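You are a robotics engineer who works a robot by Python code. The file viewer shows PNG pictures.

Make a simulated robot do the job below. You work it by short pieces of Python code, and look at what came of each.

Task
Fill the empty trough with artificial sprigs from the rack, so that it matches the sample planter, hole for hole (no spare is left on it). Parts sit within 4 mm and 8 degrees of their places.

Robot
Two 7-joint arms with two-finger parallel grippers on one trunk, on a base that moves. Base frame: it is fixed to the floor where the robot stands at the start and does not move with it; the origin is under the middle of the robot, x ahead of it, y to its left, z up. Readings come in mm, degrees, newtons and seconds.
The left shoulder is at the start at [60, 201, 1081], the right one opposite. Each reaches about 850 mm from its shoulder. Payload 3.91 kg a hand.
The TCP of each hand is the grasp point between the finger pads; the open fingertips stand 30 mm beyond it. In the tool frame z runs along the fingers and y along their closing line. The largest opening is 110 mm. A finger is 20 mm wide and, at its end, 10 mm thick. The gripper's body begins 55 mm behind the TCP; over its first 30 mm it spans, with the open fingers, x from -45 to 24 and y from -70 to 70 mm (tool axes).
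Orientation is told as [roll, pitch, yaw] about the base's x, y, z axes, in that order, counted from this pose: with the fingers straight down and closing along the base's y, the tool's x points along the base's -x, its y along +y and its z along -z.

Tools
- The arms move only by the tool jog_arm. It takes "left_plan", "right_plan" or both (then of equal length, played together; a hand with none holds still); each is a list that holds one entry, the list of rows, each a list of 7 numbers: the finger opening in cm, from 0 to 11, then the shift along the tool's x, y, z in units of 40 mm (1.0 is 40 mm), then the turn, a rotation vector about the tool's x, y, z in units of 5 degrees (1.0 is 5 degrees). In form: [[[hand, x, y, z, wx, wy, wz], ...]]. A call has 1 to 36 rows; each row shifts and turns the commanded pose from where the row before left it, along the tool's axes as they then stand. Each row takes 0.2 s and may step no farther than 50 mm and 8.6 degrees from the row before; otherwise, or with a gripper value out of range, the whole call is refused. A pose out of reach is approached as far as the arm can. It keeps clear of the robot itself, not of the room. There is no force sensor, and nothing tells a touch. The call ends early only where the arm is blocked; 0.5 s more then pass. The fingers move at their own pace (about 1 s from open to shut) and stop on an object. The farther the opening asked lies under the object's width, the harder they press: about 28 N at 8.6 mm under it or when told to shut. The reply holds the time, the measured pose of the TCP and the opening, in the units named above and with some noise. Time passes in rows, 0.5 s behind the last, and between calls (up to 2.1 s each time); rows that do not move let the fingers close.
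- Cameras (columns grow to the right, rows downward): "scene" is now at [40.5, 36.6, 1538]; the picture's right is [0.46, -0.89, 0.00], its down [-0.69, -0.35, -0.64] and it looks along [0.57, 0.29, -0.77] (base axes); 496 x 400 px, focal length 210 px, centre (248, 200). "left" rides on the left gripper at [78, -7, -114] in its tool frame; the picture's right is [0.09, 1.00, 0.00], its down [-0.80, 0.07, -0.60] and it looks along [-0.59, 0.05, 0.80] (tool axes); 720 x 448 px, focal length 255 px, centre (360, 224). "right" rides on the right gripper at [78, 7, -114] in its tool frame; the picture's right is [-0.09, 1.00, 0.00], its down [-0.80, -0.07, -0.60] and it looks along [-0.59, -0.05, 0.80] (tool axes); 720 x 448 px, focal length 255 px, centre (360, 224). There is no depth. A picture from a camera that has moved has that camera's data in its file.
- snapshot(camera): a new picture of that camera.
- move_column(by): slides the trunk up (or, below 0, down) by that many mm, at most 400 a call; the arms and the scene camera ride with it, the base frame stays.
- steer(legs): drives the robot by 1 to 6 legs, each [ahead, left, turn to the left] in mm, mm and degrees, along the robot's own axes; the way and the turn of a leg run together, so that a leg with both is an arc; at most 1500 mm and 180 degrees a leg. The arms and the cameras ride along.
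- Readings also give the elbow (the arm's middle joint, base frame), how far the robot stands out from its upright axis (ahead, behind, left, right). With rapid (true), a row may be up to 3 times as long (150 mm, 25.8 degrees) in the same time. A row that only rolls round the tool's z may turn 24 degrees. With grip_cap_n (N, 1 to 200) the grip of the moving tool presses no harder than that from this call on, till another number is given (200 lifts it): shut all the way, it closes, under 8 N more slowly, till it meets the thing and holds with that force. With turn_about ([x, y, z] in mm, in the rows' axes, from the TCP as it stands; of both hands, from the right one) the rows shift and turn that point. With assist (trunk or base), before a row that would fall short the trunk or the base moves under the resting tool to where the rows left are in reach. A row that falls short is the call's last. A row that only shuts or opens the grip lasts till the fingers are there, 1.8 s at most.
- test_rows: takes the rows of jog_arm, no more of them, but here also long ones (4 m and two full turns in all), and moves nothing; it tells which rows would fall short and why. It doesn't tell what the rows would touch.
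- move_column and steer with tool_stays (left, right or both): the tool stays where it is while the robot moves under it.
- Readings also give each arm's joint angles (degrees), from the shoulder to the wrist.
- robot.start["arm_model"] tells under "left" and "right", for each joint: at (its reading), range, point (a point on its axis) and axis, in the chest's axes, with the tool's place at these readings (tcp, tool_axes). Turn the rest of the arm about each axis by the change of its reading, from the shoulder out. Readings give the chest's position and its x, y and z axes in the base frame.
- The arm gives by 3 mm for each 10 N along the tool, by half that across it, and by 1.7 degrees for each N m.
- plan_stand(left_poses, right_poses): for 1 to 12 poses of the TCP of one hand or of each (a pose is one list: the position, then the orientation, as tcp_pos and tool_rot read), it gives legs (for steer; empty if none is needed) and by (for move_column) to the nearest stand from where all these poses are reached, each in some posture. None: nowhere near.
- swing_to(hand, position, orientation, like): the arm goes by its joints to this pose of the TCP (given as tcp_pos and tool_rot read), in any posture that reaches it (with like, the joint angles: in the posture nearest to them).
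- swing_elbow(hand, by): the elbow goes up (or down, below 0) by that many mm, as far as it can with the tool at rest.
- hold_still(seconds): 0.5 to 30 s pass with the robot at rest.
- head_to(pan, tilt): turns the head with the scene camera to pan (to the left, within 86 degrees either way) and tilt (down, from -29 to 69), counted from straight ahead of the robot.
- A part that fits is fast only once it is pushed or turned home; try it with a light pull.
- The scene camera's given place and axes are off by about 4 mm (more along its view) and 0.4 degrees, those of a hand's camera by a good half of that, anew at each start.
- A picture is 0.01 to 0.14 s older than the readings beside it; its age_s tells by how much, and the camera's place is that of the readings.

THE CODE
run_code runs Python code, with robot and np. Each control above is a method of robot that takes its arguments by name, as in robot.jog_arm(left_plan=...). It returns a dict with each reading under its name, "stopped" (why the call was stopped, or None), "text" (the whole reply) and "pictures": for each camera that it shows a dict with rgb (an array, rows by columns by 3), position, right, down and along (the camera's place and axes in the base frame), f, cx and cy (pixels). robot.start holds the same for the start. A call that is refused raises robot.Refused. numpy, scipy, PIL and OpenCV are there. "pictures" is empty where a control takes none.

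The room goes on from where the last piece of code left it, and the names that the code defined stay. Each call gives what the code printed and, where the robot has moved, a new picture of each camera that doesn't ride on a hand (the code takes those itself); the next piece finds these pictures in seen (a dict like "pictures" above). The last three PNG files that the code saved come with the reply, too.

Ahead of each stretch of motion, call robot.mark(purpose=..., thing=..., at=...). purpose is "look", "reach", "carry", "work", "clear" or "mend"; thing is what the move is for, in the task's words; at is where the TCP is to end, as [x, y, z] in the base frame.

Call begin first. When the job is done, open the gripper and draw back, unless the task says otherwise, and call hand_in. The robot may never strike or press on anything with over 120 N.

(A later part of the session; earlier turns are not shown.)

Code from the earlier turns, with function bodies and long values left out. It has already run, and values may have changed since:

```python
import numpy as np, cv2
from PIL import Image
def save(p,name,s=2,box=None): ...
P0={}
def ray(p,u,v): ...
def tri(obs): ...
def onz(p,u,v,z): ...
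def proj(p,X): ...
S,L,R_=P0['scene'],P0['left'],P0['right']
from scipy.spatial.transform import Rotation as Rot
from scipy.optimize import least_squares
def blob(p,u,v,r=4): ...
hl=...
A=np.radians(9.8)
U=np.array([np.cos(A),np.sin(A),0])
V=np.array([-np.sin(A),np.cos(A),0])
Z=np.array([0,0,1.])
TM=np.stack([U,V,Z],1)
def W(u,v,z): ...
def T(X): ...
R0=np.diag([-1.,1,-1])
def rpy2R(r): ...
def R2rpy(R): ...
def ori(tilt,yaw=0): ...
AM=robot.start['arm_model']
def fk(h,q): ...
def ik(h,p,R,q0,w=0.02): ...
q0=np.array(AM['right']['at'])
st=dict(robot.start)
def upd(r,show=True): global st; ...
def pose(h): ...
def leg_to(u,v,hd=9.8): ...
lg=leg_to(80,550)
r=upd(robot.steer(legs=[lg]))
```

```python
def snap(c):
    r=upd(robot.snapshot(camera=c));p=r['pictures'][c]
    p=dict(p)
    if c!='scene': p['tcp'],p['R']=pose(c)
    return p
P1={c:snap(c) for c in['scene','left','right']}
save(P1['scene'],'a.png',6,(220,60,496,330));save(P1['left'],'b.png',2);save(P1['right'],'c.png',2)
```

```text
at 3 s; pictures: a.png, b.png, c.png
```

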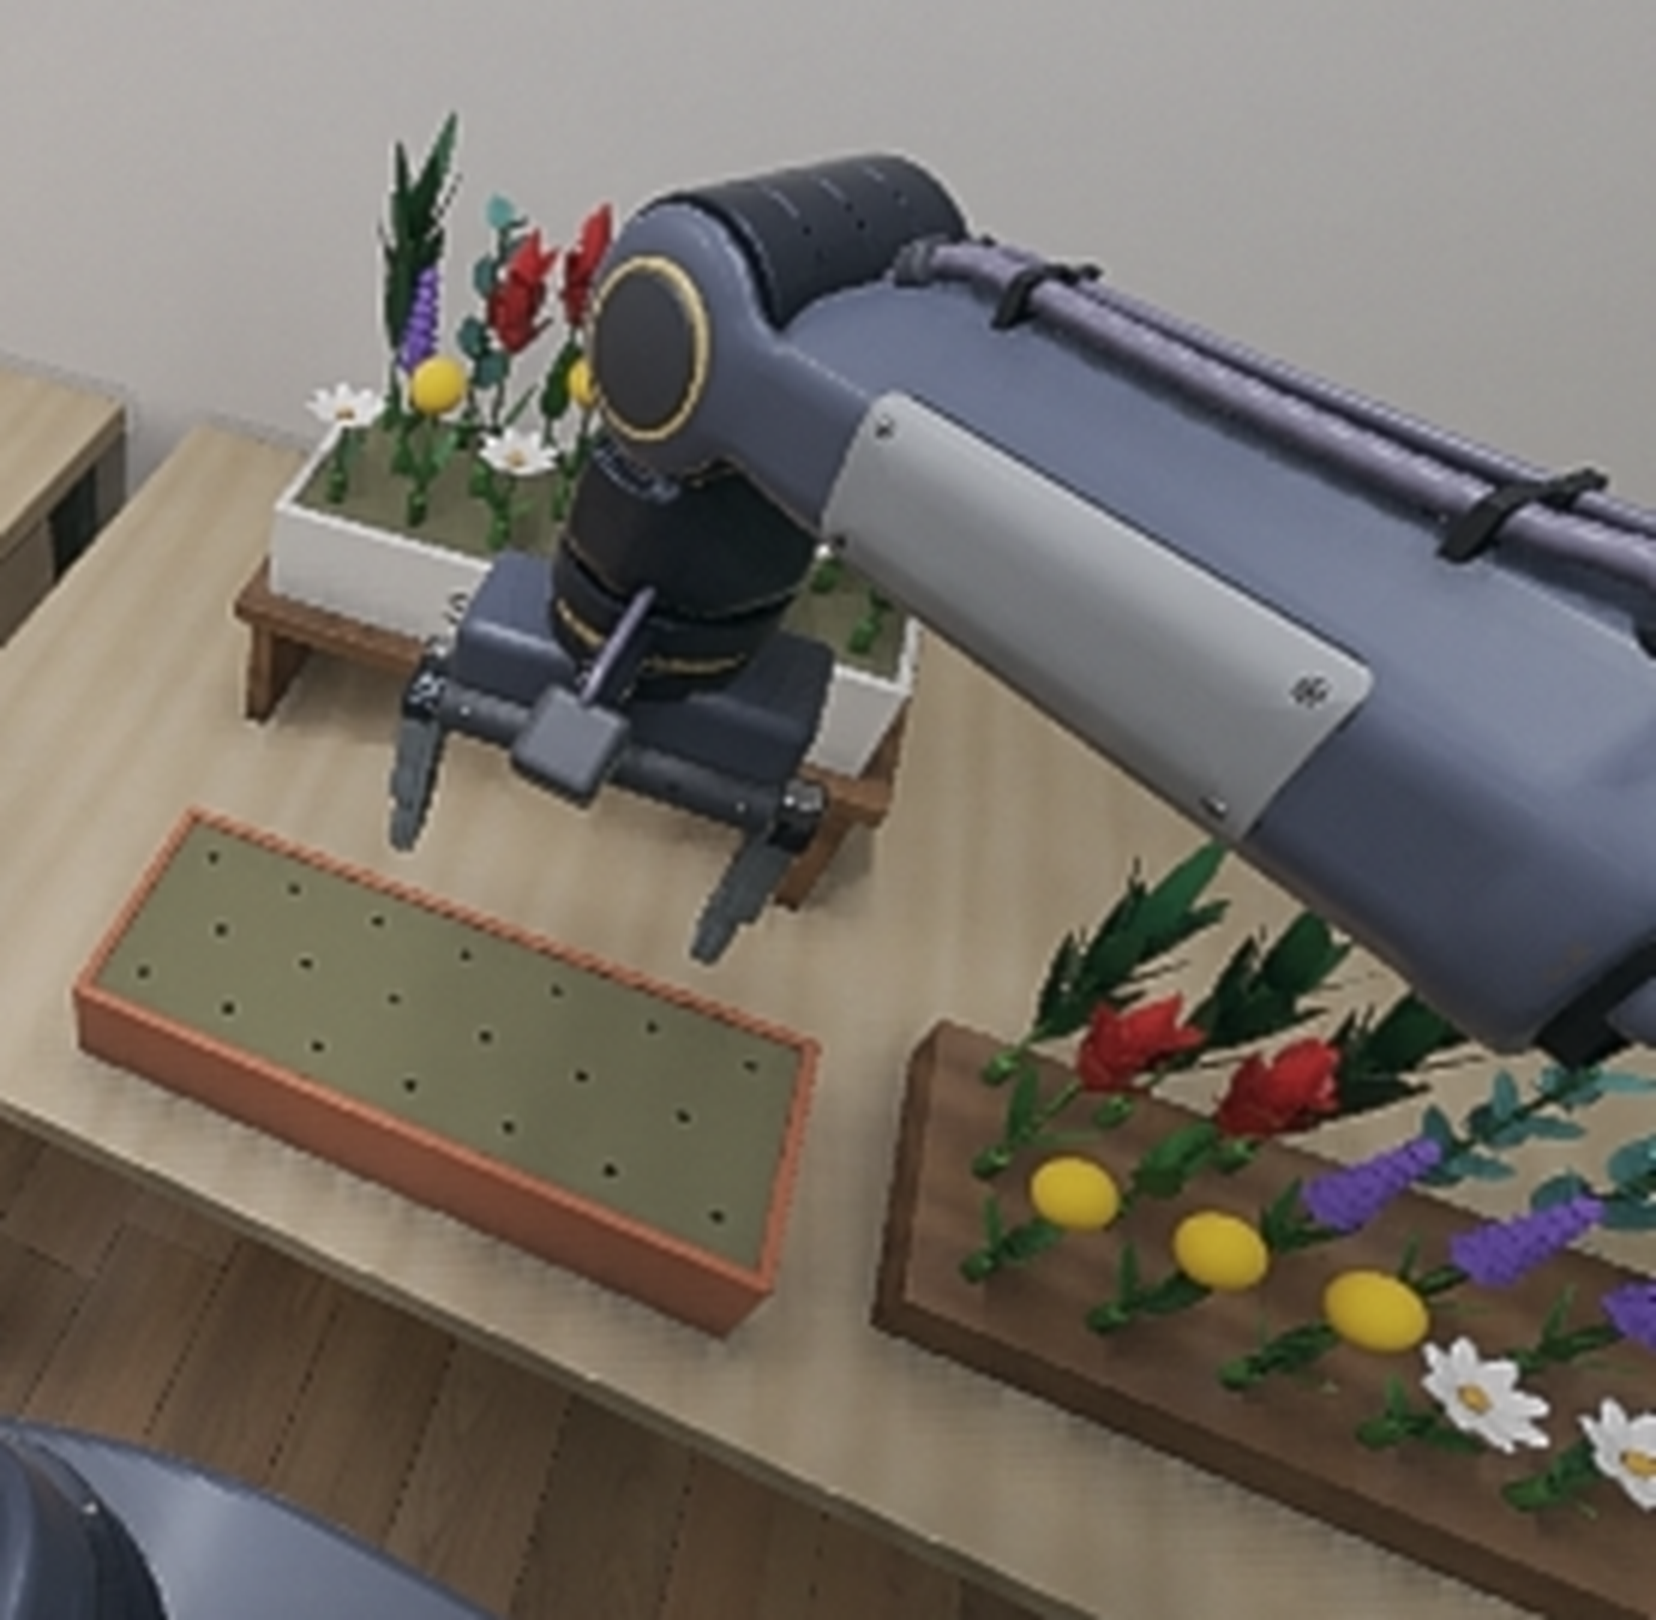

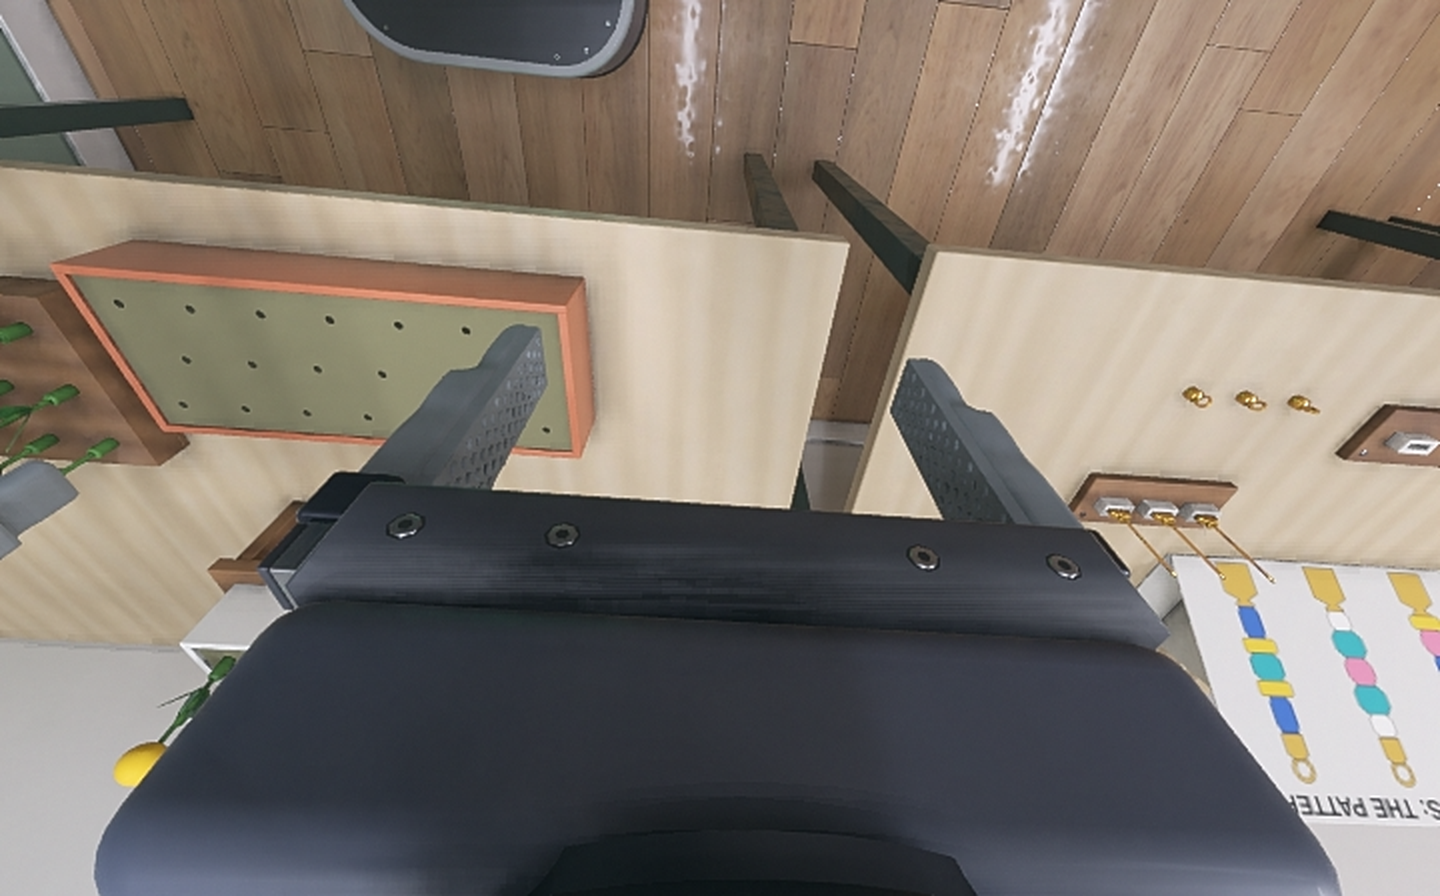

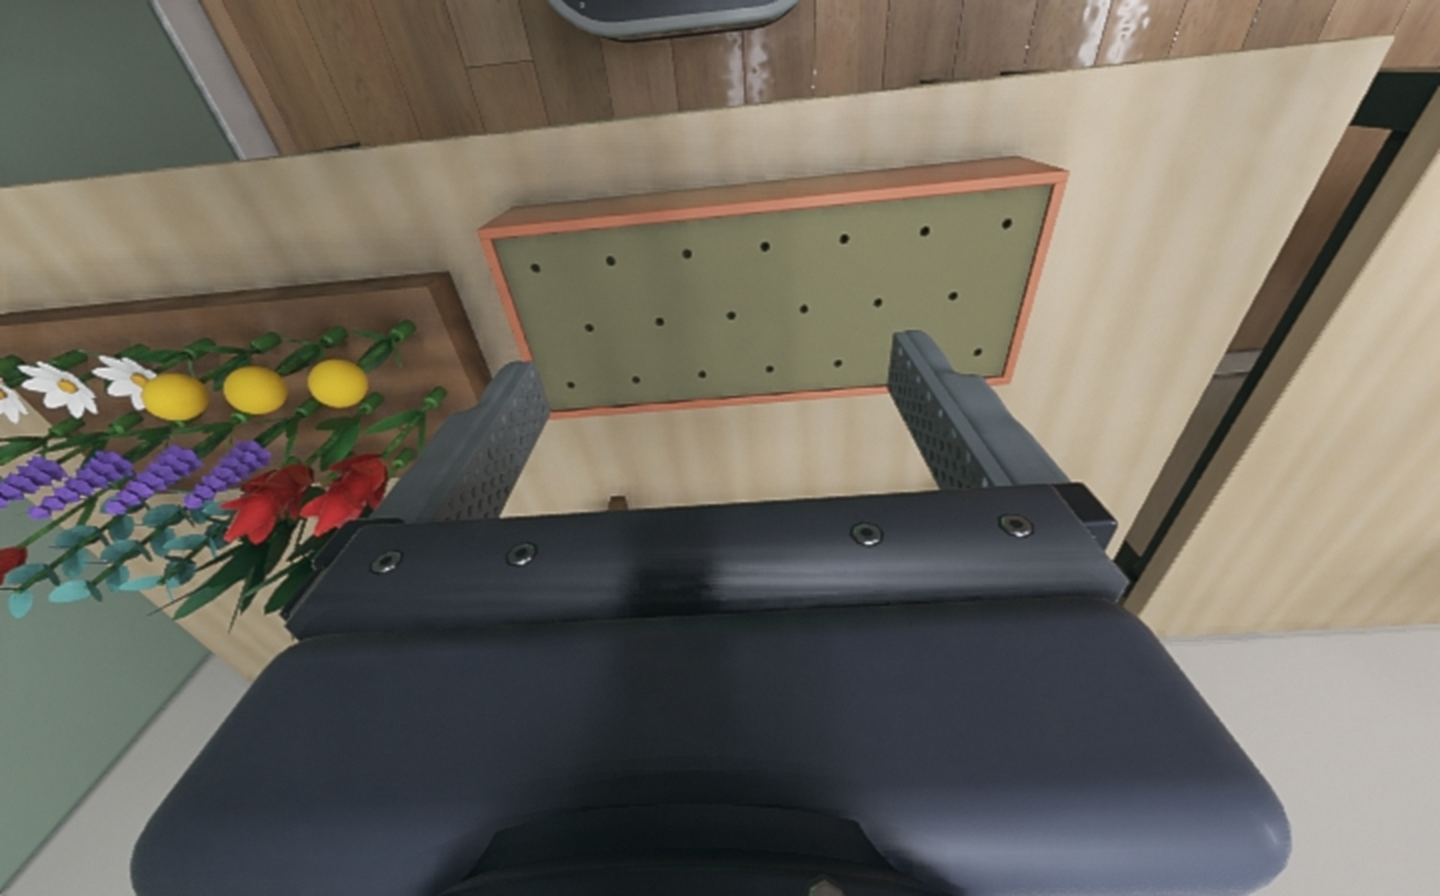

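```python
def snapn(c,n=4):
    ps=[snap(c) for _ in range(n)]
    p=dict(ps[0]);p['rgb']=np.mean([q['rgb'] for q in ps],0).round().astype(np.uint8)
    p['position']=np.mean([q['position'] for q in ps],0)
    M=np.mean([np.stack([q['right'],q['down'],q['along']],1) for q in ps],0);u_,_,vt=np.linalg.svd(M);M=u_@vt
    p['right'],p['down'],p['along']=M.T
    p['cam']=c
    if c!='scene':
        p['tcp']=np.mean([q['tcp'] for q in ps],0);p['R']=Rot.from_matrix([q['R'] for q in ps]).mean().as_matrix()
        p['sd']=np.std([q['tcp'] for q in ps],0),np.std([q['position'] for q in ps],0)
    return p
for c in P0:P0[c]['cam']=c
P1={c:snapn(c,6) for c in['scene','left','right']}
print(P1['right']['sd'],P1['right']['R'].T@(P1['right']['position']-P1['right']['tcp']))
HOLES=[(r,c) for r in range(3) for c in range(7 if r!=1 else 6)]   # c counted from the right end
G=np.array([481.4,453,906,0,56.6,49.4])
def hole(r,c,g=None):
    g=G if g is None else g
    a=np.radians(g[3]);du=r*g[5];dv=(c+.5*(r==1))*g[4]
    return W(g[0]+du*np.cos(a)-dv*np.sin(a),g[1]+du*np.sin(a)+dv*np.cos(a),g[2])
CAL={c:np.zeros(6) for c in['scene','left','right']}
def cor(p,d=None):
    d=CAL[p['cam']] if d is None else d
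    M=np.stack([p['right'],p['down'],p['along']],1)
    q=dict(p);q['position']=p['position']+M@d[:3]
    q['right'],q['down'],q['along']=(M@Rot.from_rotvec(np.radians(d[3:6])).as_matrix()).T
    return q
def findhole(p,uv,sr=5,r=4):
    im=p['rgb'].astype(float);g=im.mean(2);H,Wd=g.shape
    u0,v0=int(uv[0]),int(uv[1]);m=sr+r+3
    if not(m<u0<Wd-m and m<v0<H-m):return None
    w=cv2.GaussianBlur(g,(0,0),.8)[v0-sr:v0+sr+1,u0-sr:u0+sr+1]
    j,i=np.unravel_index(w.argmin(),w.shape);u0+=i-sr;v0+=j-sr
    ring=im[v0-r-1:v0+r+2,u0-r-1:u0+r+2];ring=np.r_[ring[0],ring[-1],ring[:,0],ring[:,-1]]
    mc=np.median(ring,0)
    if np.abs(ring-mc).max()>22 or not(mc[1]>mc[2]*1.12) or g[v0,u0]>mc.mean()*.75:return None
    return np.array(blob(p,u0,v0,r))
OBS=[]
def addholes(p,sr=5,r=4,skip=()):
    n=0
    for k in HOLES:
        if k in skip: continue
        uv=findhole(p,proj(cor(p),hole(*k)),sr,r)
        if uv is not None: OBS.append((p,('h',k),uv));n+=1
    return n
print([addholes(P0['left']),addholes(P1['left']),addholes(P1['right']),addholes(P1['scene'],3,2),addholes(P0['scene'],3,2)])
PTS={}
def ba(verbose=True):
    global G
    views=list({id(o[0]):o[0] for o in OBS}.values());vi={id(v):i for i,v in enumerate(views)}
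    names=list(PTS);cs=['scene','left','right']
    x0=np.r_[G,np.concatenate([CAL[c] for c in cs]),np.zeros(6*len(views)),np.concatenate([PTS[n] for n in names]) if names else []]
    def f(x,rep=False):
        g=x[:6];res=[];o=24+6*len(views)
        cv=[cor(v,x[6+6*cs.index(v['cam']):][:6]+x[24+6*i:][:6]) for i,v in enumerate(views)]
        for p,k,uv in OBS:
            X=hole(*k[1],g) if k[0]=='h' else x[o+3*names.index(k[1]):][:3]
            res.append((proj(cv[vi[id(p)]],X)-uv)/(.15 if k[0]=='h' else .5))
        if rep:return np.array(res)
        pri=[x[6:12]/[3,3,5,.3,.3,.3],x[12:18]/[2,2,3,.2,.2,.2],x[18:24]/[2,2,3,.2,.2,.2],(x[24:o].reshape(-1,6)/[.4,.4,.4,.07,.07,.07]).ravel()]
        return np.r_[np.ravel(res),np.concatenate(pri)]
    s=least_squares(f,x0,loss='soft_l1',f_scale=2);x=s.x
    G=x[:6]
    for i,c in enumerate(cs):CAL[c]=x[6+6*i:12+6*i]
    for i,n in enumerate(names):PTS[n]=x[24+6*len(views)+3*i:][:3]
    if verbose:
        sd=np.sqrt(np.diag(np.linalg.inv(s.jac.T@s.jac)))
        print('G',G,sd[:6]);print(CAL,sd[18:24]);print('rms',np.sqrt((f(x,True)**2).mean()),'views',np.abs(x[24:24+6*len(views)].reshape(-1,6)).max(0))
ba()
```

```text
(array([0., 0., 0.]), array([0., 0., 0.])) [  77.6     6.1  -115.29]
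[14, 15, 19, 20, 13]
G [481.79 450.26 909.19   0.31  56.11  49.07] [1.87 1.56 2.02 0.08 0.07 0.09]
{'scene': array([-2.53,  1.84, -4.97, -0.16,  0.08, -0.01]), 'left': array([-2.01,  0.2 ,  2.12, -0.22,  0.08, -0.11]), 'right': array([ 0.84,  0.79, -0.25, -0.05,  0.1 , -0.29])} [1.52 1.5  2.11 0.14 0.11 0.1 ]
rms 0.6159742988297248 views [0.11 0.07 0.1  0.03 0.03 0.03]
at 3 s; pictures: none, as the robot has not moved
```

```python
from scipy.spatial.transform import Slerp
from scipy.interpolate import CubicSpline
def snap(c):
    r=upd(robot.snapshot(camera=c));p=dict(r['pictures'][c]);p['cam']=c
    if c!='scene':
        p['tcp'],p['R']=pose(c)
        M=np.stack([p['right'],p['down'],p['along']],1)
        MOUNT[c].append((p['R'].T@(p['position']-p['tcp']),p['R'].T@M))
    return p
MOUNT={'left':[],'right':[]}
for c in MOUNT:
    for p in (P0[c],P1[c]):
        if 'tcp' not in p: p['tcp']=np.array(robot.start[c+'_tcp_pos']);p['R']=rpy2R(robot.start[c+'_tool_rot'])
        M=np.stack([p['right'],p['down'],p['along']],1)
        MOUNT[c].append((p['R'].T@(p['position']-p['tcp']),p['R'].T@M))
def path(p0,R0_,wps,R1=None,vmax=42,acc=16,blend=25,n=None,rfrac=(0,1),wmax=6.5):
    """polyline with rounded corners, trapezoid speed; returns list of (p,R)"""
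    P=[np.array(p0,float)]+[np.array(w,float) for w in wps];D=[P[0]]
    for i in range(1,len(P)-1):
        a,b=P[i-1]-P[i],P[i+1]-P[i];la,lb=np.linalg.norm(a),np.linalg.norm(b)
        bl=blend[i-1] if hasattr(blend,'__len__') else blend
        s=P[i]+a/la*min(bl,la*.49);e=P[i]+b/lb*min(bl,lb*.49)
        for t in np.linspace(0,1,9):D.append((1-t)**2*s+2*t*(1-t)*P[i]+t*t*e)
    D.append(P[-1]);D=np.array(D);s=np.r_[0,np.cumsum(np.linalg.norm(np.diff(D,axis=0),axis=1)+1e-9)];Ln=s[-1]
    R1=R0_ if R1 is None else R1
    rv=Rot.from_matrix(R0_.T@R1).as_rotvec();ang=np.degrees(np.linalg.norm(rv))
    def prof(n):
        i=np.arange(n)+.5;return np.minimum(np.minimum(i,n-i)*acc,vmax)
    if n is None:
        n=1
        while prof(n).sum()<Ln or prof(n).max()/prof(n).sum()*ang/(rfrac[1]-rfrac[0])>wmax:n+=1
    c=np.cumsum(prof(n));c/=c[-1]
    return [(np.array([np.interp(t*Ln,s,D[:,k]) for k in range(3)]),R0_@Rot.from_rotvec(rv*np.clip((t-rfrac[0])/(rfrac[1]-rfrac[0]),0,1)).as_matrix()) for t in c]
def rows(p0,R0_,ps,op):
    out=[];p,R=p0,R0_
    for i,(q,Q) in enumerate(ps):
        o=op[i] if hasattr(op,'__len__') else op
        out.append([o/10,*(R.T@(q-p)/40),*(np.degrees(Rot.from_matrix(R.T@Q).as_rotvec())/5)]);p,R=q,Q
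    return [[float(x) for x in r] for r in out]
pr,Rr=pose('right');pl,Rl=pose('left')
a=path(pr,Rr,[W(555,320,1110)],ori(30),n=14);b=path(pl,Rl,[W(420,950,1045)],ori(55,-35),n=14)
ra,rb=rows(pr,Rr,a,44),rows(pl,Rl,b,list(np.linspace(100,10,14)))
print(np.abs(ra).max(0),np.abs(rb).max(0))
print(robot.test_rows(right_plan=[ra],left_plan=[rb])['text'])
print(MOUNT)
```

```text
[4.4  0.21 0.59 0.21 0.   0.53 0.  ] [10.    0.17  0.1   0.37  0.29  0.93  0.56]
every row is in reach
{'left': [(array([  76.  ,   -7.8 , -114.95]), array([[ 0.09, -0.8 , -0.59],
       [ 1.  ,  0.07,  0.05],
       [-0.  , -0.6 ,  0.8 ]])), (array([  77.37,   -6.88, -113.18]), array([[ 0.09, -0.8 , -0.59],
       [ 1.  ,  0.07,  0.06],
       [-0.  , -0.59,  0.81]]))], 'right': [(array([  77.5 ,    6.7 , -113.46]), array([[-0.09, -0.8 , -0.59],
       [ 1.  , -0.07, -0.05],
       [ 0.  , -0.59,  0.8 ]])), (array([  77.6 ,    6.1 , -115.29]), array([[-0.09, -0.8 , -0.59],
       [ 1.  , -0.07, -0.05],
       [-0.  , -0.59,  0.8 ]]))]}
at 3 s; pictures: scene
```

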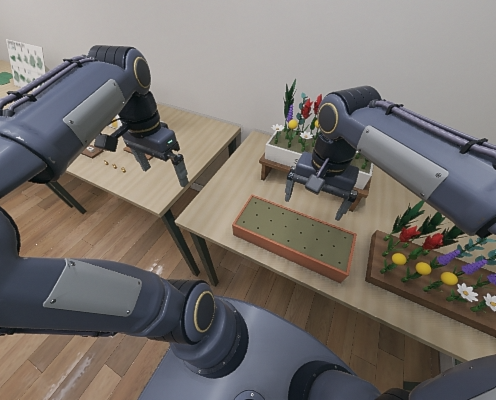

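```python
a=path(pr,Rr,[W(555,320,1110)],ori(30),n=12);b=path(pl,Rl,[W(420,960,1045)],ori(55,-35),n=12)
ra,rb=rows(pr,Rr,a,44),rows(pl,Rl,b,110)
robot.mark(purpose='reach',thing='red sprig in the rack',at=W(555,320,1110).round().tolist())
r=upd(robot.jog_arm(right_plan=[ra],left_plan=[rb]));print(r['text'])
print(T(pose('right')[0]),T(pose('left')[0]))
robot.mark(purpose='look',thing='sample planter',at=W(555,320,1110).round().tolist())
r=upd(robot.head_to(pan=-5,tilt=42))
P2={c:snap(c) for c in['scene','left','right']}
save(P2['scene'],'a.png',9,(120,90,290,230));save(P2['left'],'b.png',2);save(P2['right'],'c.png',2)
```

```text
time_s: 7.0
left_tcp_pos: [249.9, 1015.9, 1045.4]
left_tool_rot: [0.3, -54.7, -25.3]
left_opening: 109.9
left_joint angles: [6.2, 6.8, -59.4, 116.1, 56.7, 68.7, -134.3]
left_elbow: [29.7, 886.1, 1396.3]
right_tcp_pos: [491.8, 408.8, 1109.7]
right_tool_rot: [0.0, -29.8, 10.0]
right_opening: 44.5
right_joint angles: [-21.2, 5.7, -14.0, 109.4, -31.0, 40.5, 21.3]
right_elbow: [122.8, 268.5, 1399.1]
left joints allow a turn about the tool's z of: [40.0, -320.0]
right joints allow a turn about the tool's z of: [150.0, -190.0]
trunk travel left (down, up): [-525.0, 65.0]
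robot x, y, heading: [-15.3, 556.9, 9.8]
stands out: [499.0, 287.0, 567.0, 371.0]
chest position: [-14.3, 556.0, 1079.9]
chest axes: [[0.9859, 0.1671, -0.0009], [-0.1671, 0.9859, -0.0004], [0.0009, 0.0006, 1.0]]
head pan, tilt: [27.1, 50.4]
[ 554.21  319.13 1109.7 ] [ 419.17  958.54 1045.4 ]
at 8 s; pictures: scene, a.png, b.png, c.png
```

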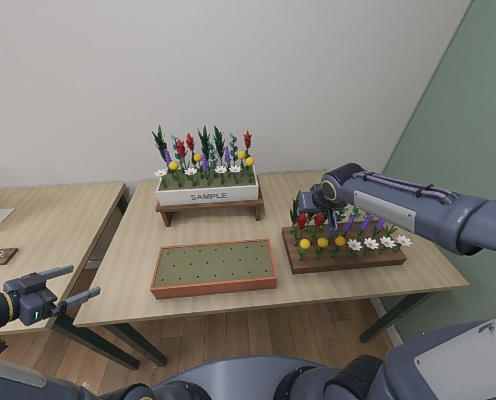

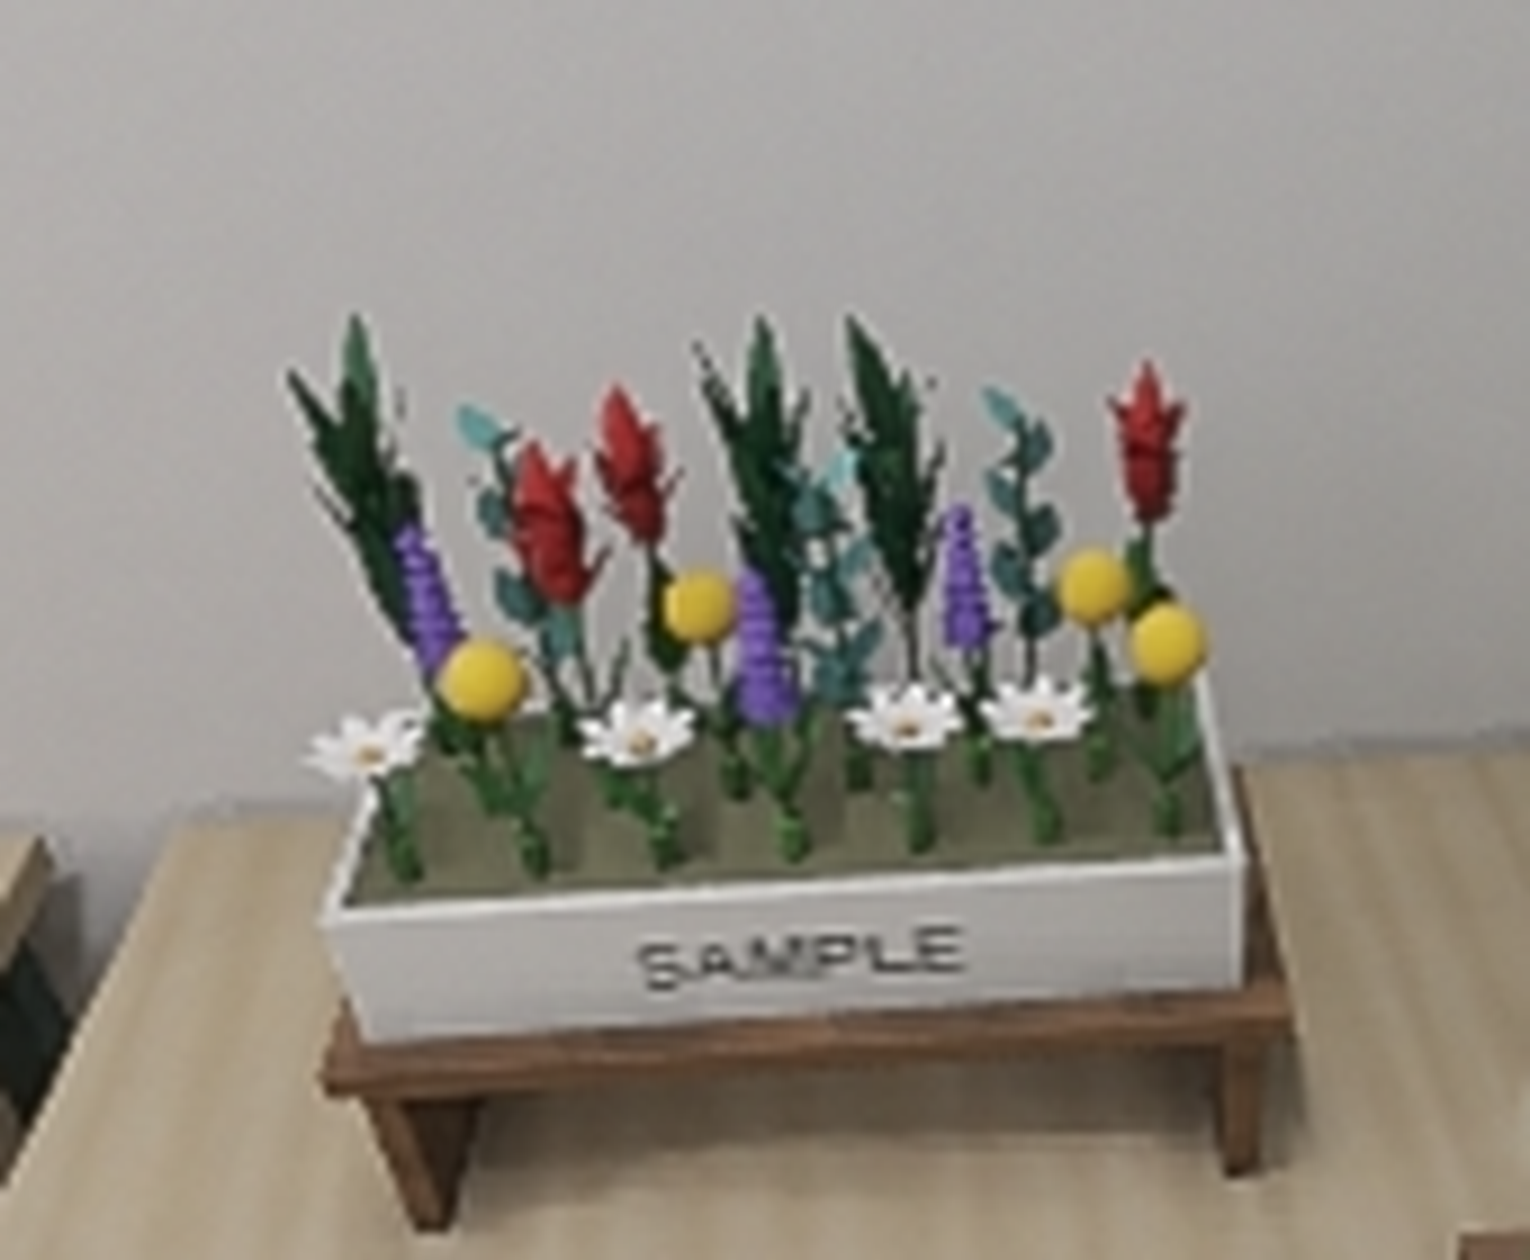

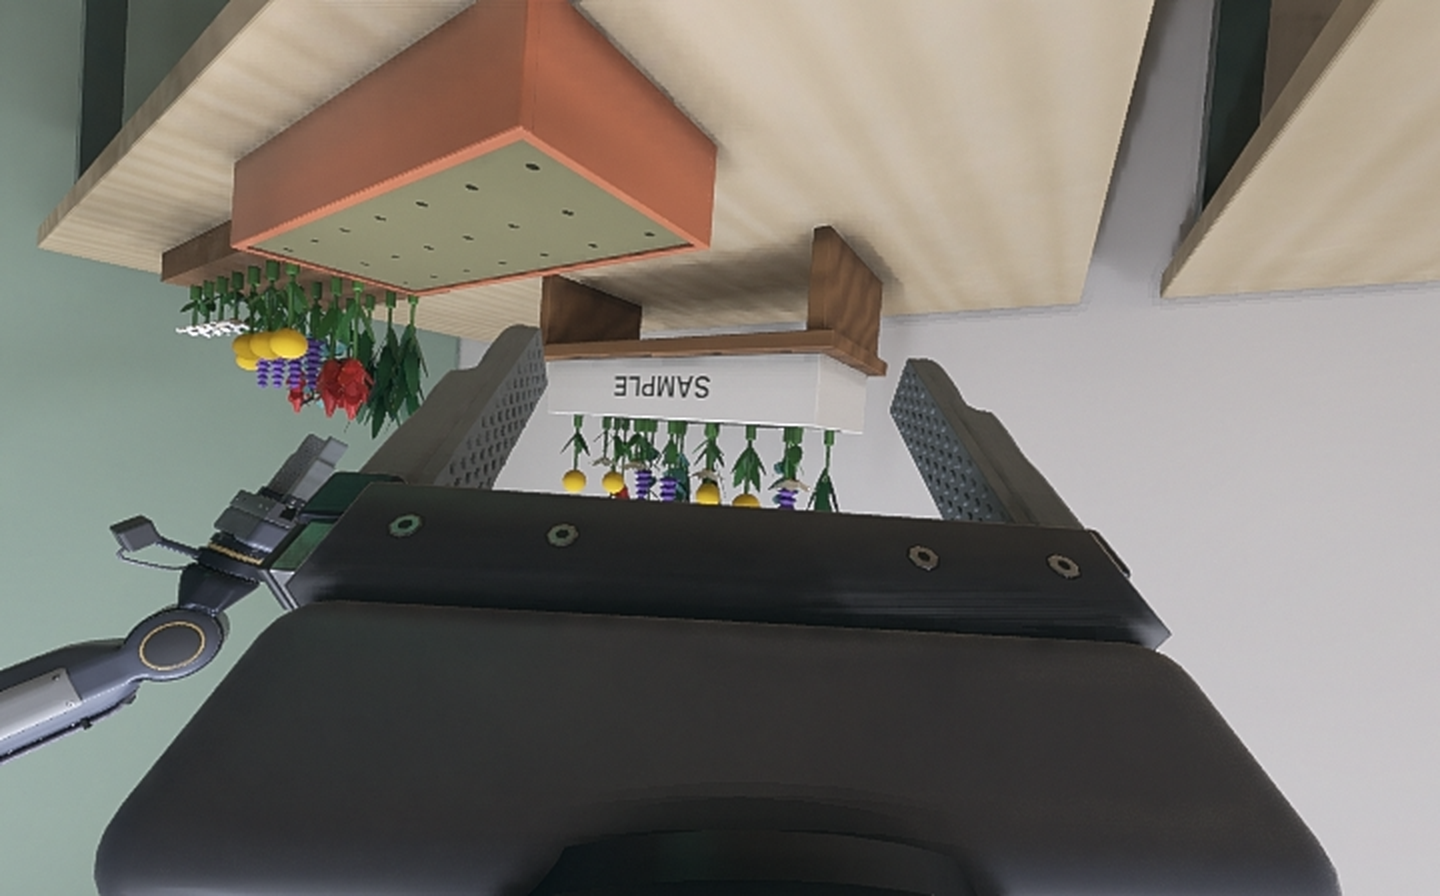

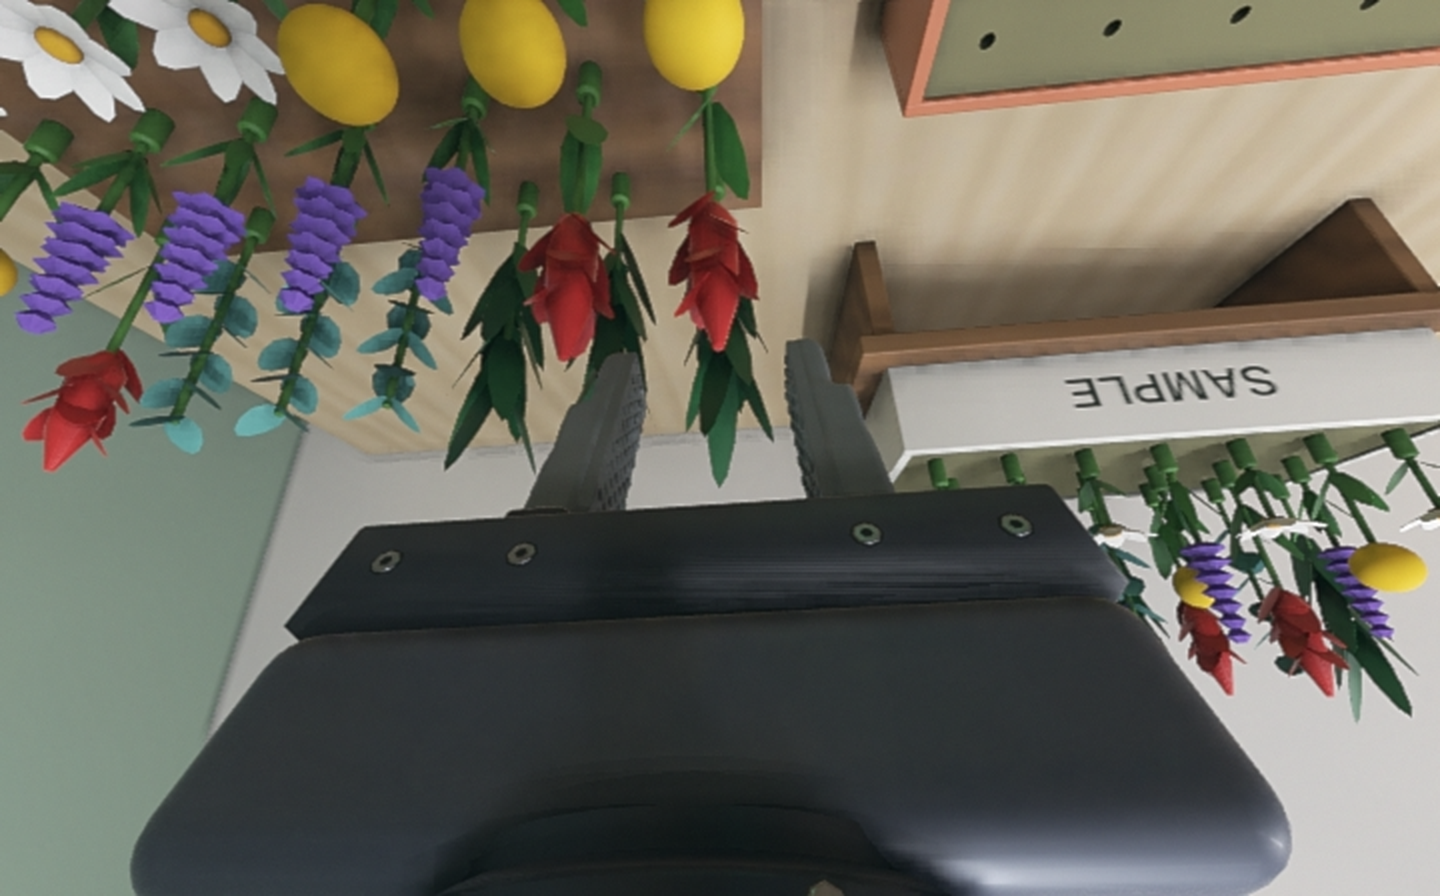

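```python
from PIL import ImageDraw
def vcam(p,X,half,size=600):
    p=cor(p);d=np.array(X,float)-p['position'];dist=np.linalg.norm(d);d/=dist
    r=np.cross(d,Z);r/=np.linalg.norm(r);dn=np.cross(d,r)
    q=dict(position=p['position'],right=r,down=dn,along=d,f=size/2*dist/half,cx=size/2,cy=size/2)
    jj,ii=np.meshgrid(np.arange(size)+.5,np.arange(size)+.5)
    D=d+r*((jj-q['cx'])/q['f'])[...,None]+dn*((ii-q['cy'])/q['f'])[...,None]
    uv=proj(p,p['position']+D)-.5
    q['rgb']=cv2.remap(p['rgb'],uv[...,0].astype(np.float32),uv[...,1].astype(np.float32),cv2.INTER_CUBIC)
    return q
def ring(X,r,n=24,ax=Z):
    a=np.cross(ax,V);a/=np.linalg.norm(a);b=np.cross(ax,a)
    t=np.linspace(0,2*np.pi,n+1)[:,None];return X+r*(np.cos(t)*a+np.sin(t)*b)
def draw(q,lines,gain=1.):
    im=Image.fromarray(np.clip(255*(q['rgb']/255.)**(1/gain),0,255).astype(np.uint8));d=ImageDraw.Draw(im)
    for P,col in lines:d.line([tuple(x) for x in proj(q,np.array(P))],fill=col,width=1)
    return im
def sheet(ims,name,nc=3):
    w,h=ims[0].size;nr=(len(ims)+nc-1)//nc;o=Image.new('RGB',(w*min(nc,len(ims)),h*nr))
    for i,m in enumerate(ims):o.paste(m,(i%nc*w,i//nc*h))
    o.save(name)
print([addholes(P2['left'],3,4),addholes(P2['right'],6,7),addholes(P2['scene'],3,2)])
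ba()
RK=np.array([527.6,319,879,0.,60,64])
def slot(r,c):
    a=np.radians(RK[3]);du=r*RK[5];dv=-c*RK[4]
    return W(RK[0]+du*np.cos(a)-dv*np.sin(a),RK[1]+du*np.sin(a)+dv*np.cos(a),RK[2])
def collar(X,ax=Z,col='magenta'): return [(ring(X,5,ax=ax),col),(ring(X+20*ax,5,ax=ax),col)]
ims=[]
for p,k in [(P0['right'],(0,0)),(P0['left'],(0,0)),(P1['right'],(0,0)),(P0['right'],(0,6)),(P2['right'],(1,1)),(P2['right'],(1,4)),(P2['right'],(1,6)),(P2['right'],(2,1)),(P2['right'],(2,2)),(P1['left'],(1,0)),(P1['left'],(2,0)),(P1['right'],(1,0))]:
    ims.append(draw(vcam(p,slot(*k)+10*Z,25,400),collar(slot(*k)),1.4))
sheet(ims,'a.png',4)
```

```text
[15, 1, 20]
G [481.5  450.92 910.23   0.27  56.1   49.05] [0.8  1.14 0.81 0.06 0.06 0.07]
{'scene': array([-2.3 ,  0.75, -5.82, -0.16,  0.03, -0.01]), 'left': array([-1.32,  0.5 ,  1.3 , -0.25,  0.13, -0.1 ]), 'right': array([ 1.7 ,  1.18, -1.31, -0.02,  0.1 , -0.25])} [1.24 1.17 0.76 0.14 0.1  0.09]
rms 0.6545112999643441 views [0.16 0.12 0.13 0.04 0.15 0.04]
at 8 s; pictures: a.png
```

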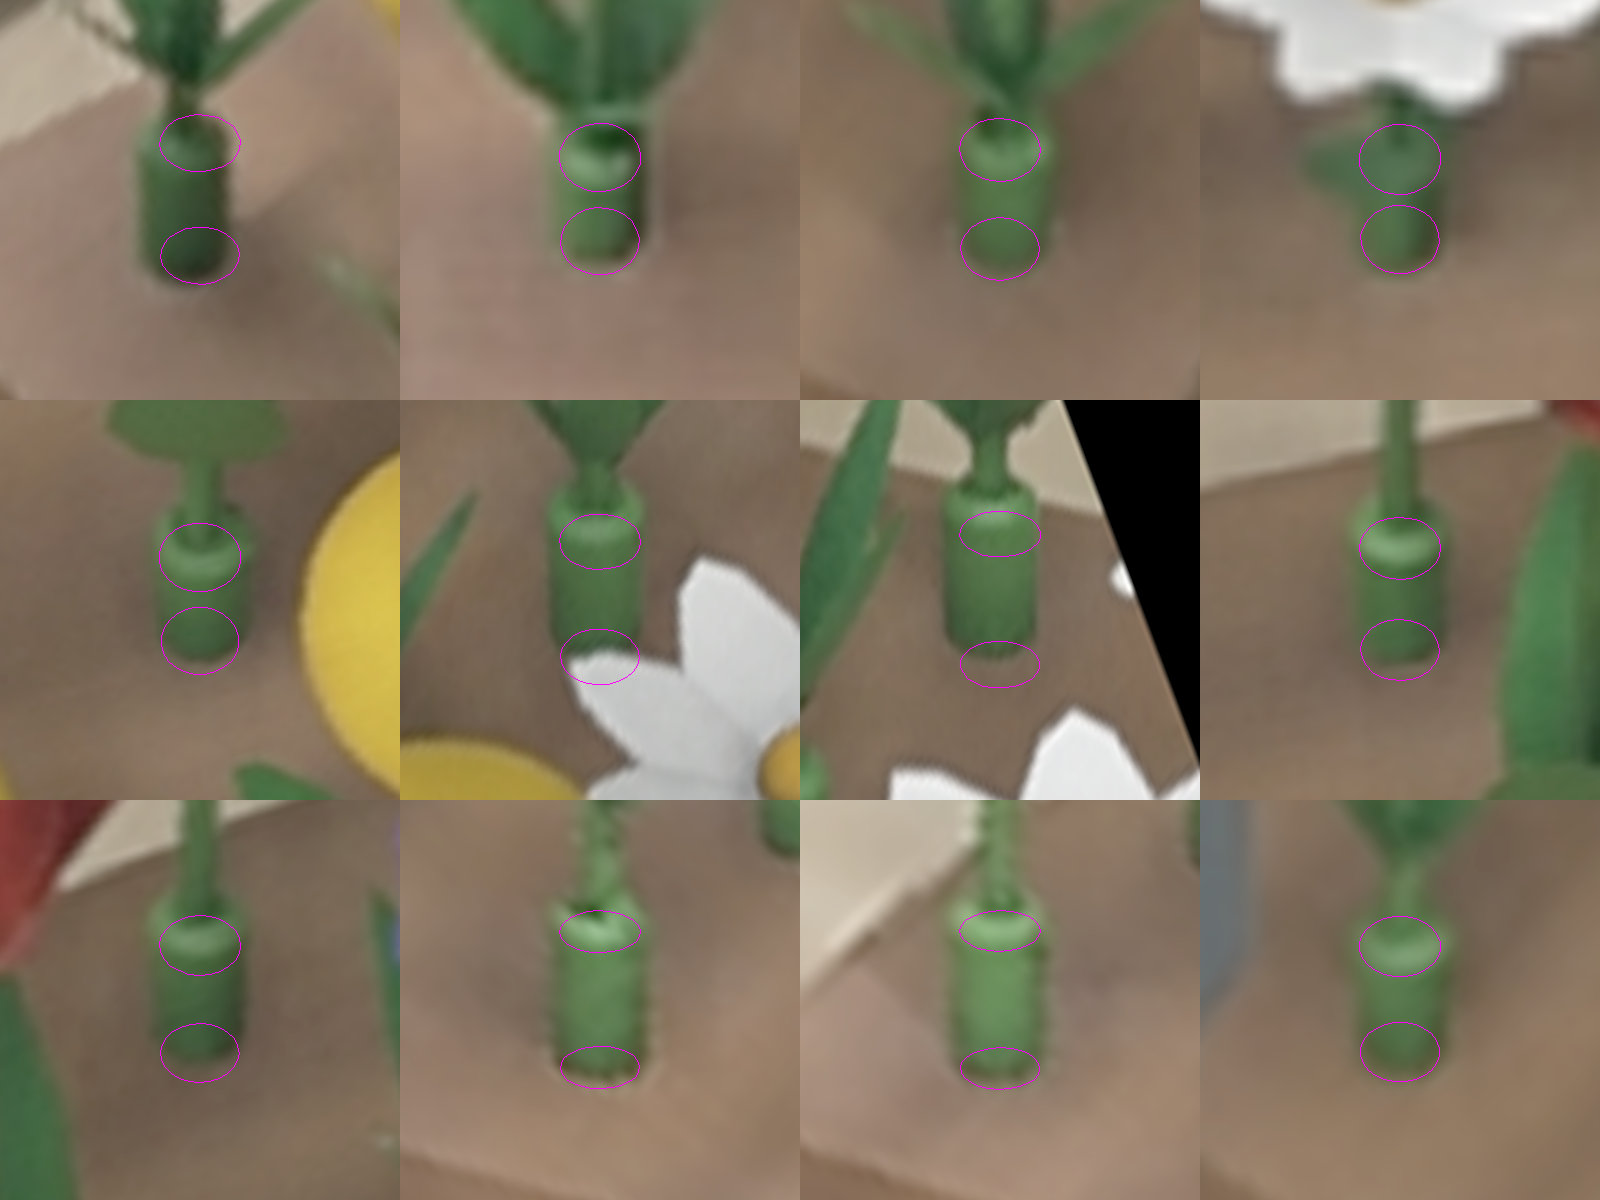

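```python
RKO=[]
for (p,k),uv in zip([(P0['right'],(0,0)),(P0['left'],(0,0)),(P1['right'],(0,0)),(P0['right'],(0,6)),(P2['right'],(1,1)),(P2['right'],(1,4)),(P2['right'],(1,6)),(P2['right'],(2,1)),(P2['right'],(2,2)),(P1['left'],(1,0)),(P1['left'],(2,0)),(P1['right'],(1,0))],
  [(184,200),(198,187),(203,192),(202,192),(203,182),(197,170),(190,168),(199,178),(198,178),(201,191),(197,188),(204,192)]):
    q=vcam(p,slot(*k)+10*Z,25,400);o,d=ray(q,*uv);RKO.append((p,k,proj(cor(p),o+300*d)))
def fitrack():
    global RK
    def f(x):
        global RK
        RK=x;out=[]
        for p,k,uv in RKO:
            o,d=ray(cor(p),*uv);e=slot(*k)+10.5*Z-o;out.append(e-d*(e@d))
        return np.ravel(out)
    s=least_squares(f,RK.copy());RK=s.x;print('RK',RK,np.sqrt((s.fun**2).mean()))
fitrack()
def collar(X,ax=Z,col='magenta'): return [(ring(X,6,ax=ax),col),(ring(X+21*ax,6,ax=ax),col)]
def axis(X,h=200,ax=Z,col='cyan',r=4): return [([X,X+h*ax],col)]+[(ring(X+k*ax,r,ax=ax),col if k%100 else 'white') for k in range(20,h+1,20)]
ims=[]
for p,k in [(P2['right'],(1,0)),(P0['right'],(1,0)),(P2['left'],(1,0)),(P2['right'],(2,2)),(P2['right'],(2,4)),(P2['right'],(1,4))]:
    ims.append(draw(vcam(p,slot(*k)+110*Z,105,600),collar(slot(*k))+axis(slot(*k)),1.5))
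sheet(ims,'a.png',3)
```

```text
RK [526.49 318.85 881.06   0.25  60.21  64.91] 0.5965661065841767
at 8 s; pictures: a.png
```

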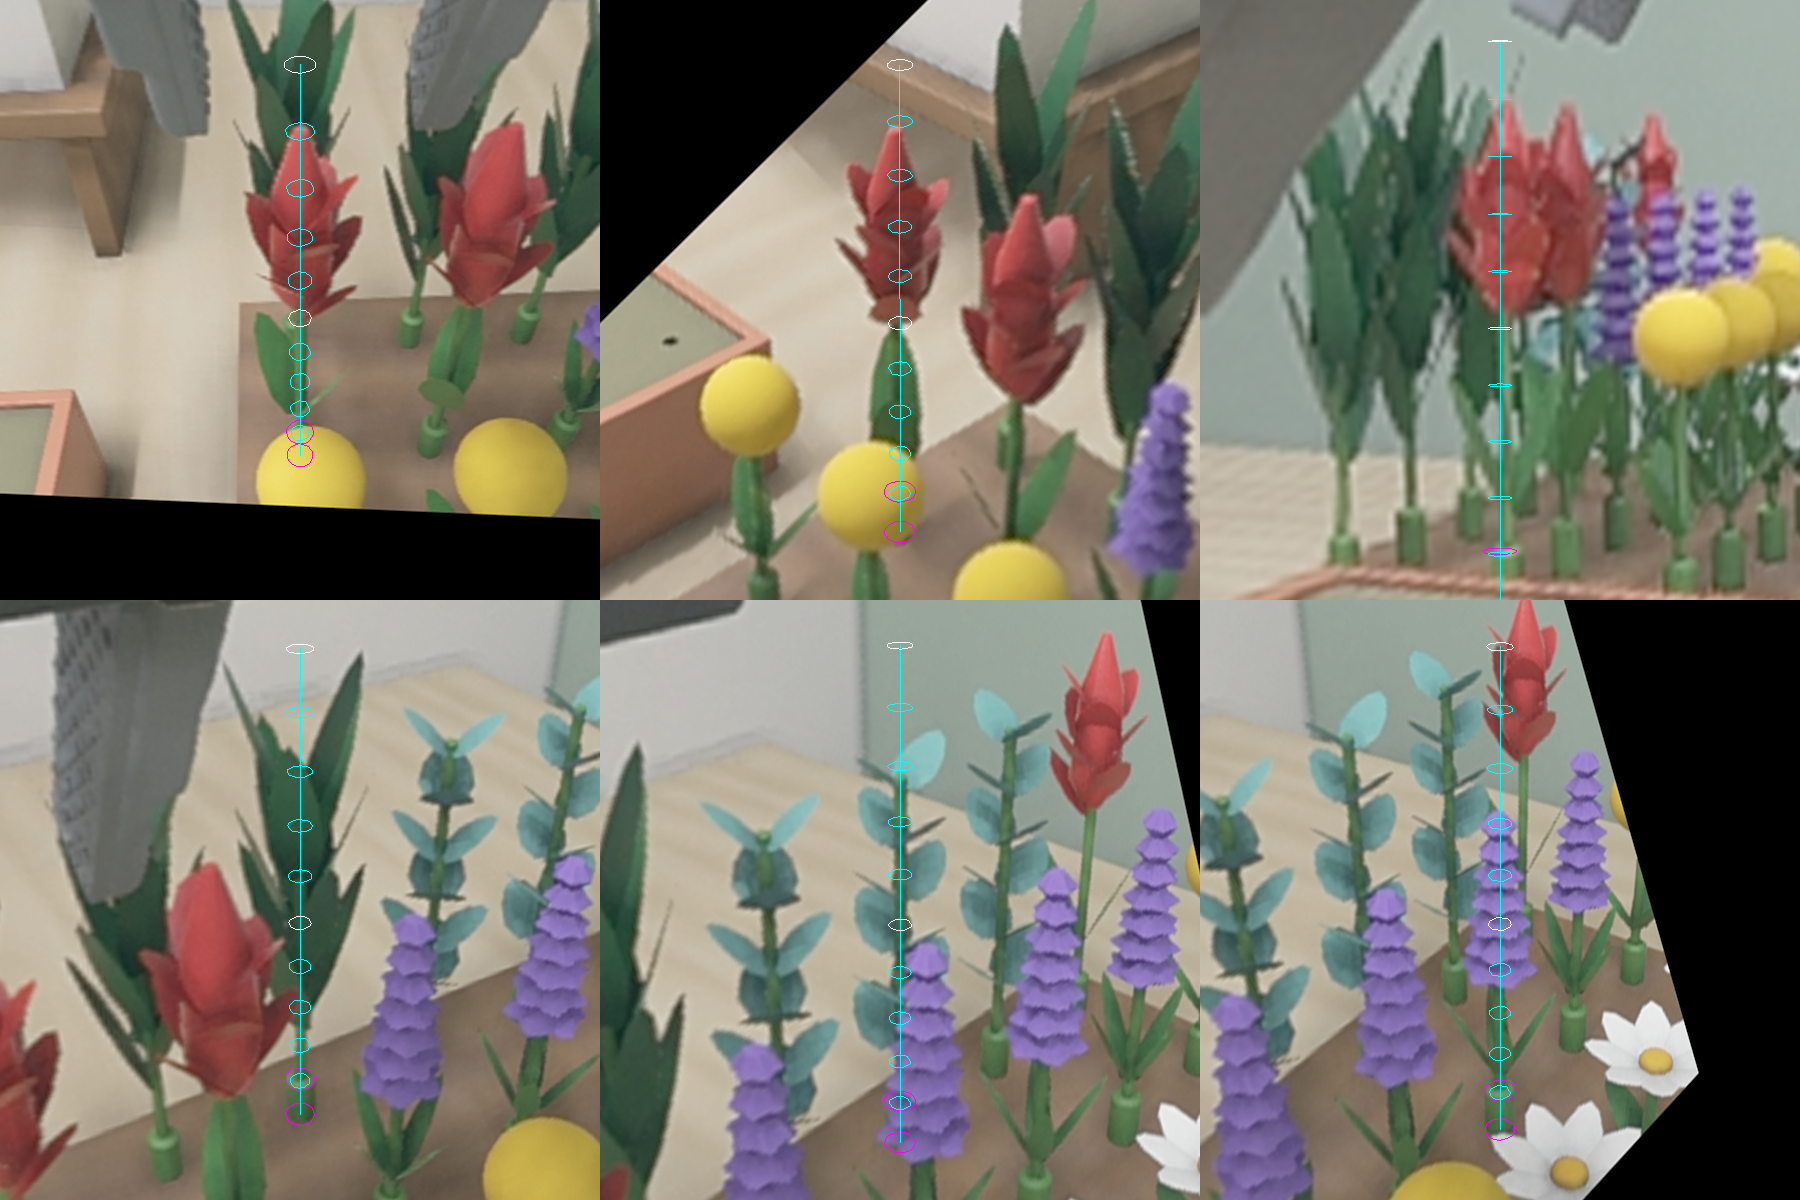

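```python
def cpose(p):
    c=p['cam'];p0=np.mean([m[0] for m in MOUNT[c]],0);M0=Rot.from_matrix([m[1] for m in MOUNT[c]]).mean().as_matrix()
    M=np.stack([p['right'],p['down'],p['along']],1);u_,_,vt=np.linalg.svd(M@M0.T);R=u_@vt
    return p['position']-R@p0,R
def cur(h='right'): return cpose(snap(h))
def tinfo(p,R): return T(p).round(1),R2rpy(R).round(2)
def play(p0,R0_,ps,op,**kw):
    r=upd(robot.jog_arm(right_plan=[rows(p0,R0_,ps,op)],**kw))
    return r
def mark(pu,th,at): robot.mark(purpose=pu,thing=th,at=[float(x) for x in np.round(at)])
def status():
    p,R=cur();print('t',st['time_s'],'cam',*tinfo(p,R),'read',T(st['right_tcp_pos']).round(1),'open',st['right_opening'],'q',np.round(st['right_joint angles']))
    return p,R
p,R=status()
Rg=ori(20);g=slot(1,0)+135*Z-10*Rg[:,2]
ps=path(p,R,[g-45*Rg[:,2],g],Rg,vmax=25,acc=10,rfrac=(0,.6))
mark('reach','red sprig in the rack',g)
play(p,R,ps,46);print(T(g));p,R=status()
a=snap('right');b=snap('left');print(b['position'],P2['left']['position'])
sheet([draw(vcam(x,slot(1,0)+110*Z,105,700),collar(slot(1,0))+axis(slot(1,0)),1.5) for x in(a,b)],'a.png');save(a,'b.png')
```

```text
t 8.4 cam [ 554.8  318.4 1110.7] [ -0.03 -29.78  10.1 ] read [ 554.4  318.6 1110. ] open 44.5 q [-21.   6. -14. 109. -31.  40.  21.]
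[ 587.98  319.13 1025.46]
t 10.0 cam [ 586.4  320.4 1024.1] [  0.23 -19.98   9.52] read [ 587.4  319.3 1024.2] open 45.7 q [-15.  22. -14. 104. -24.  38.  15.]
[ 121.6 1068.9 1048. ] [ 121.7 1068.9 1048. ]
at 10 s; pictures: scene, a.png, b.png
```

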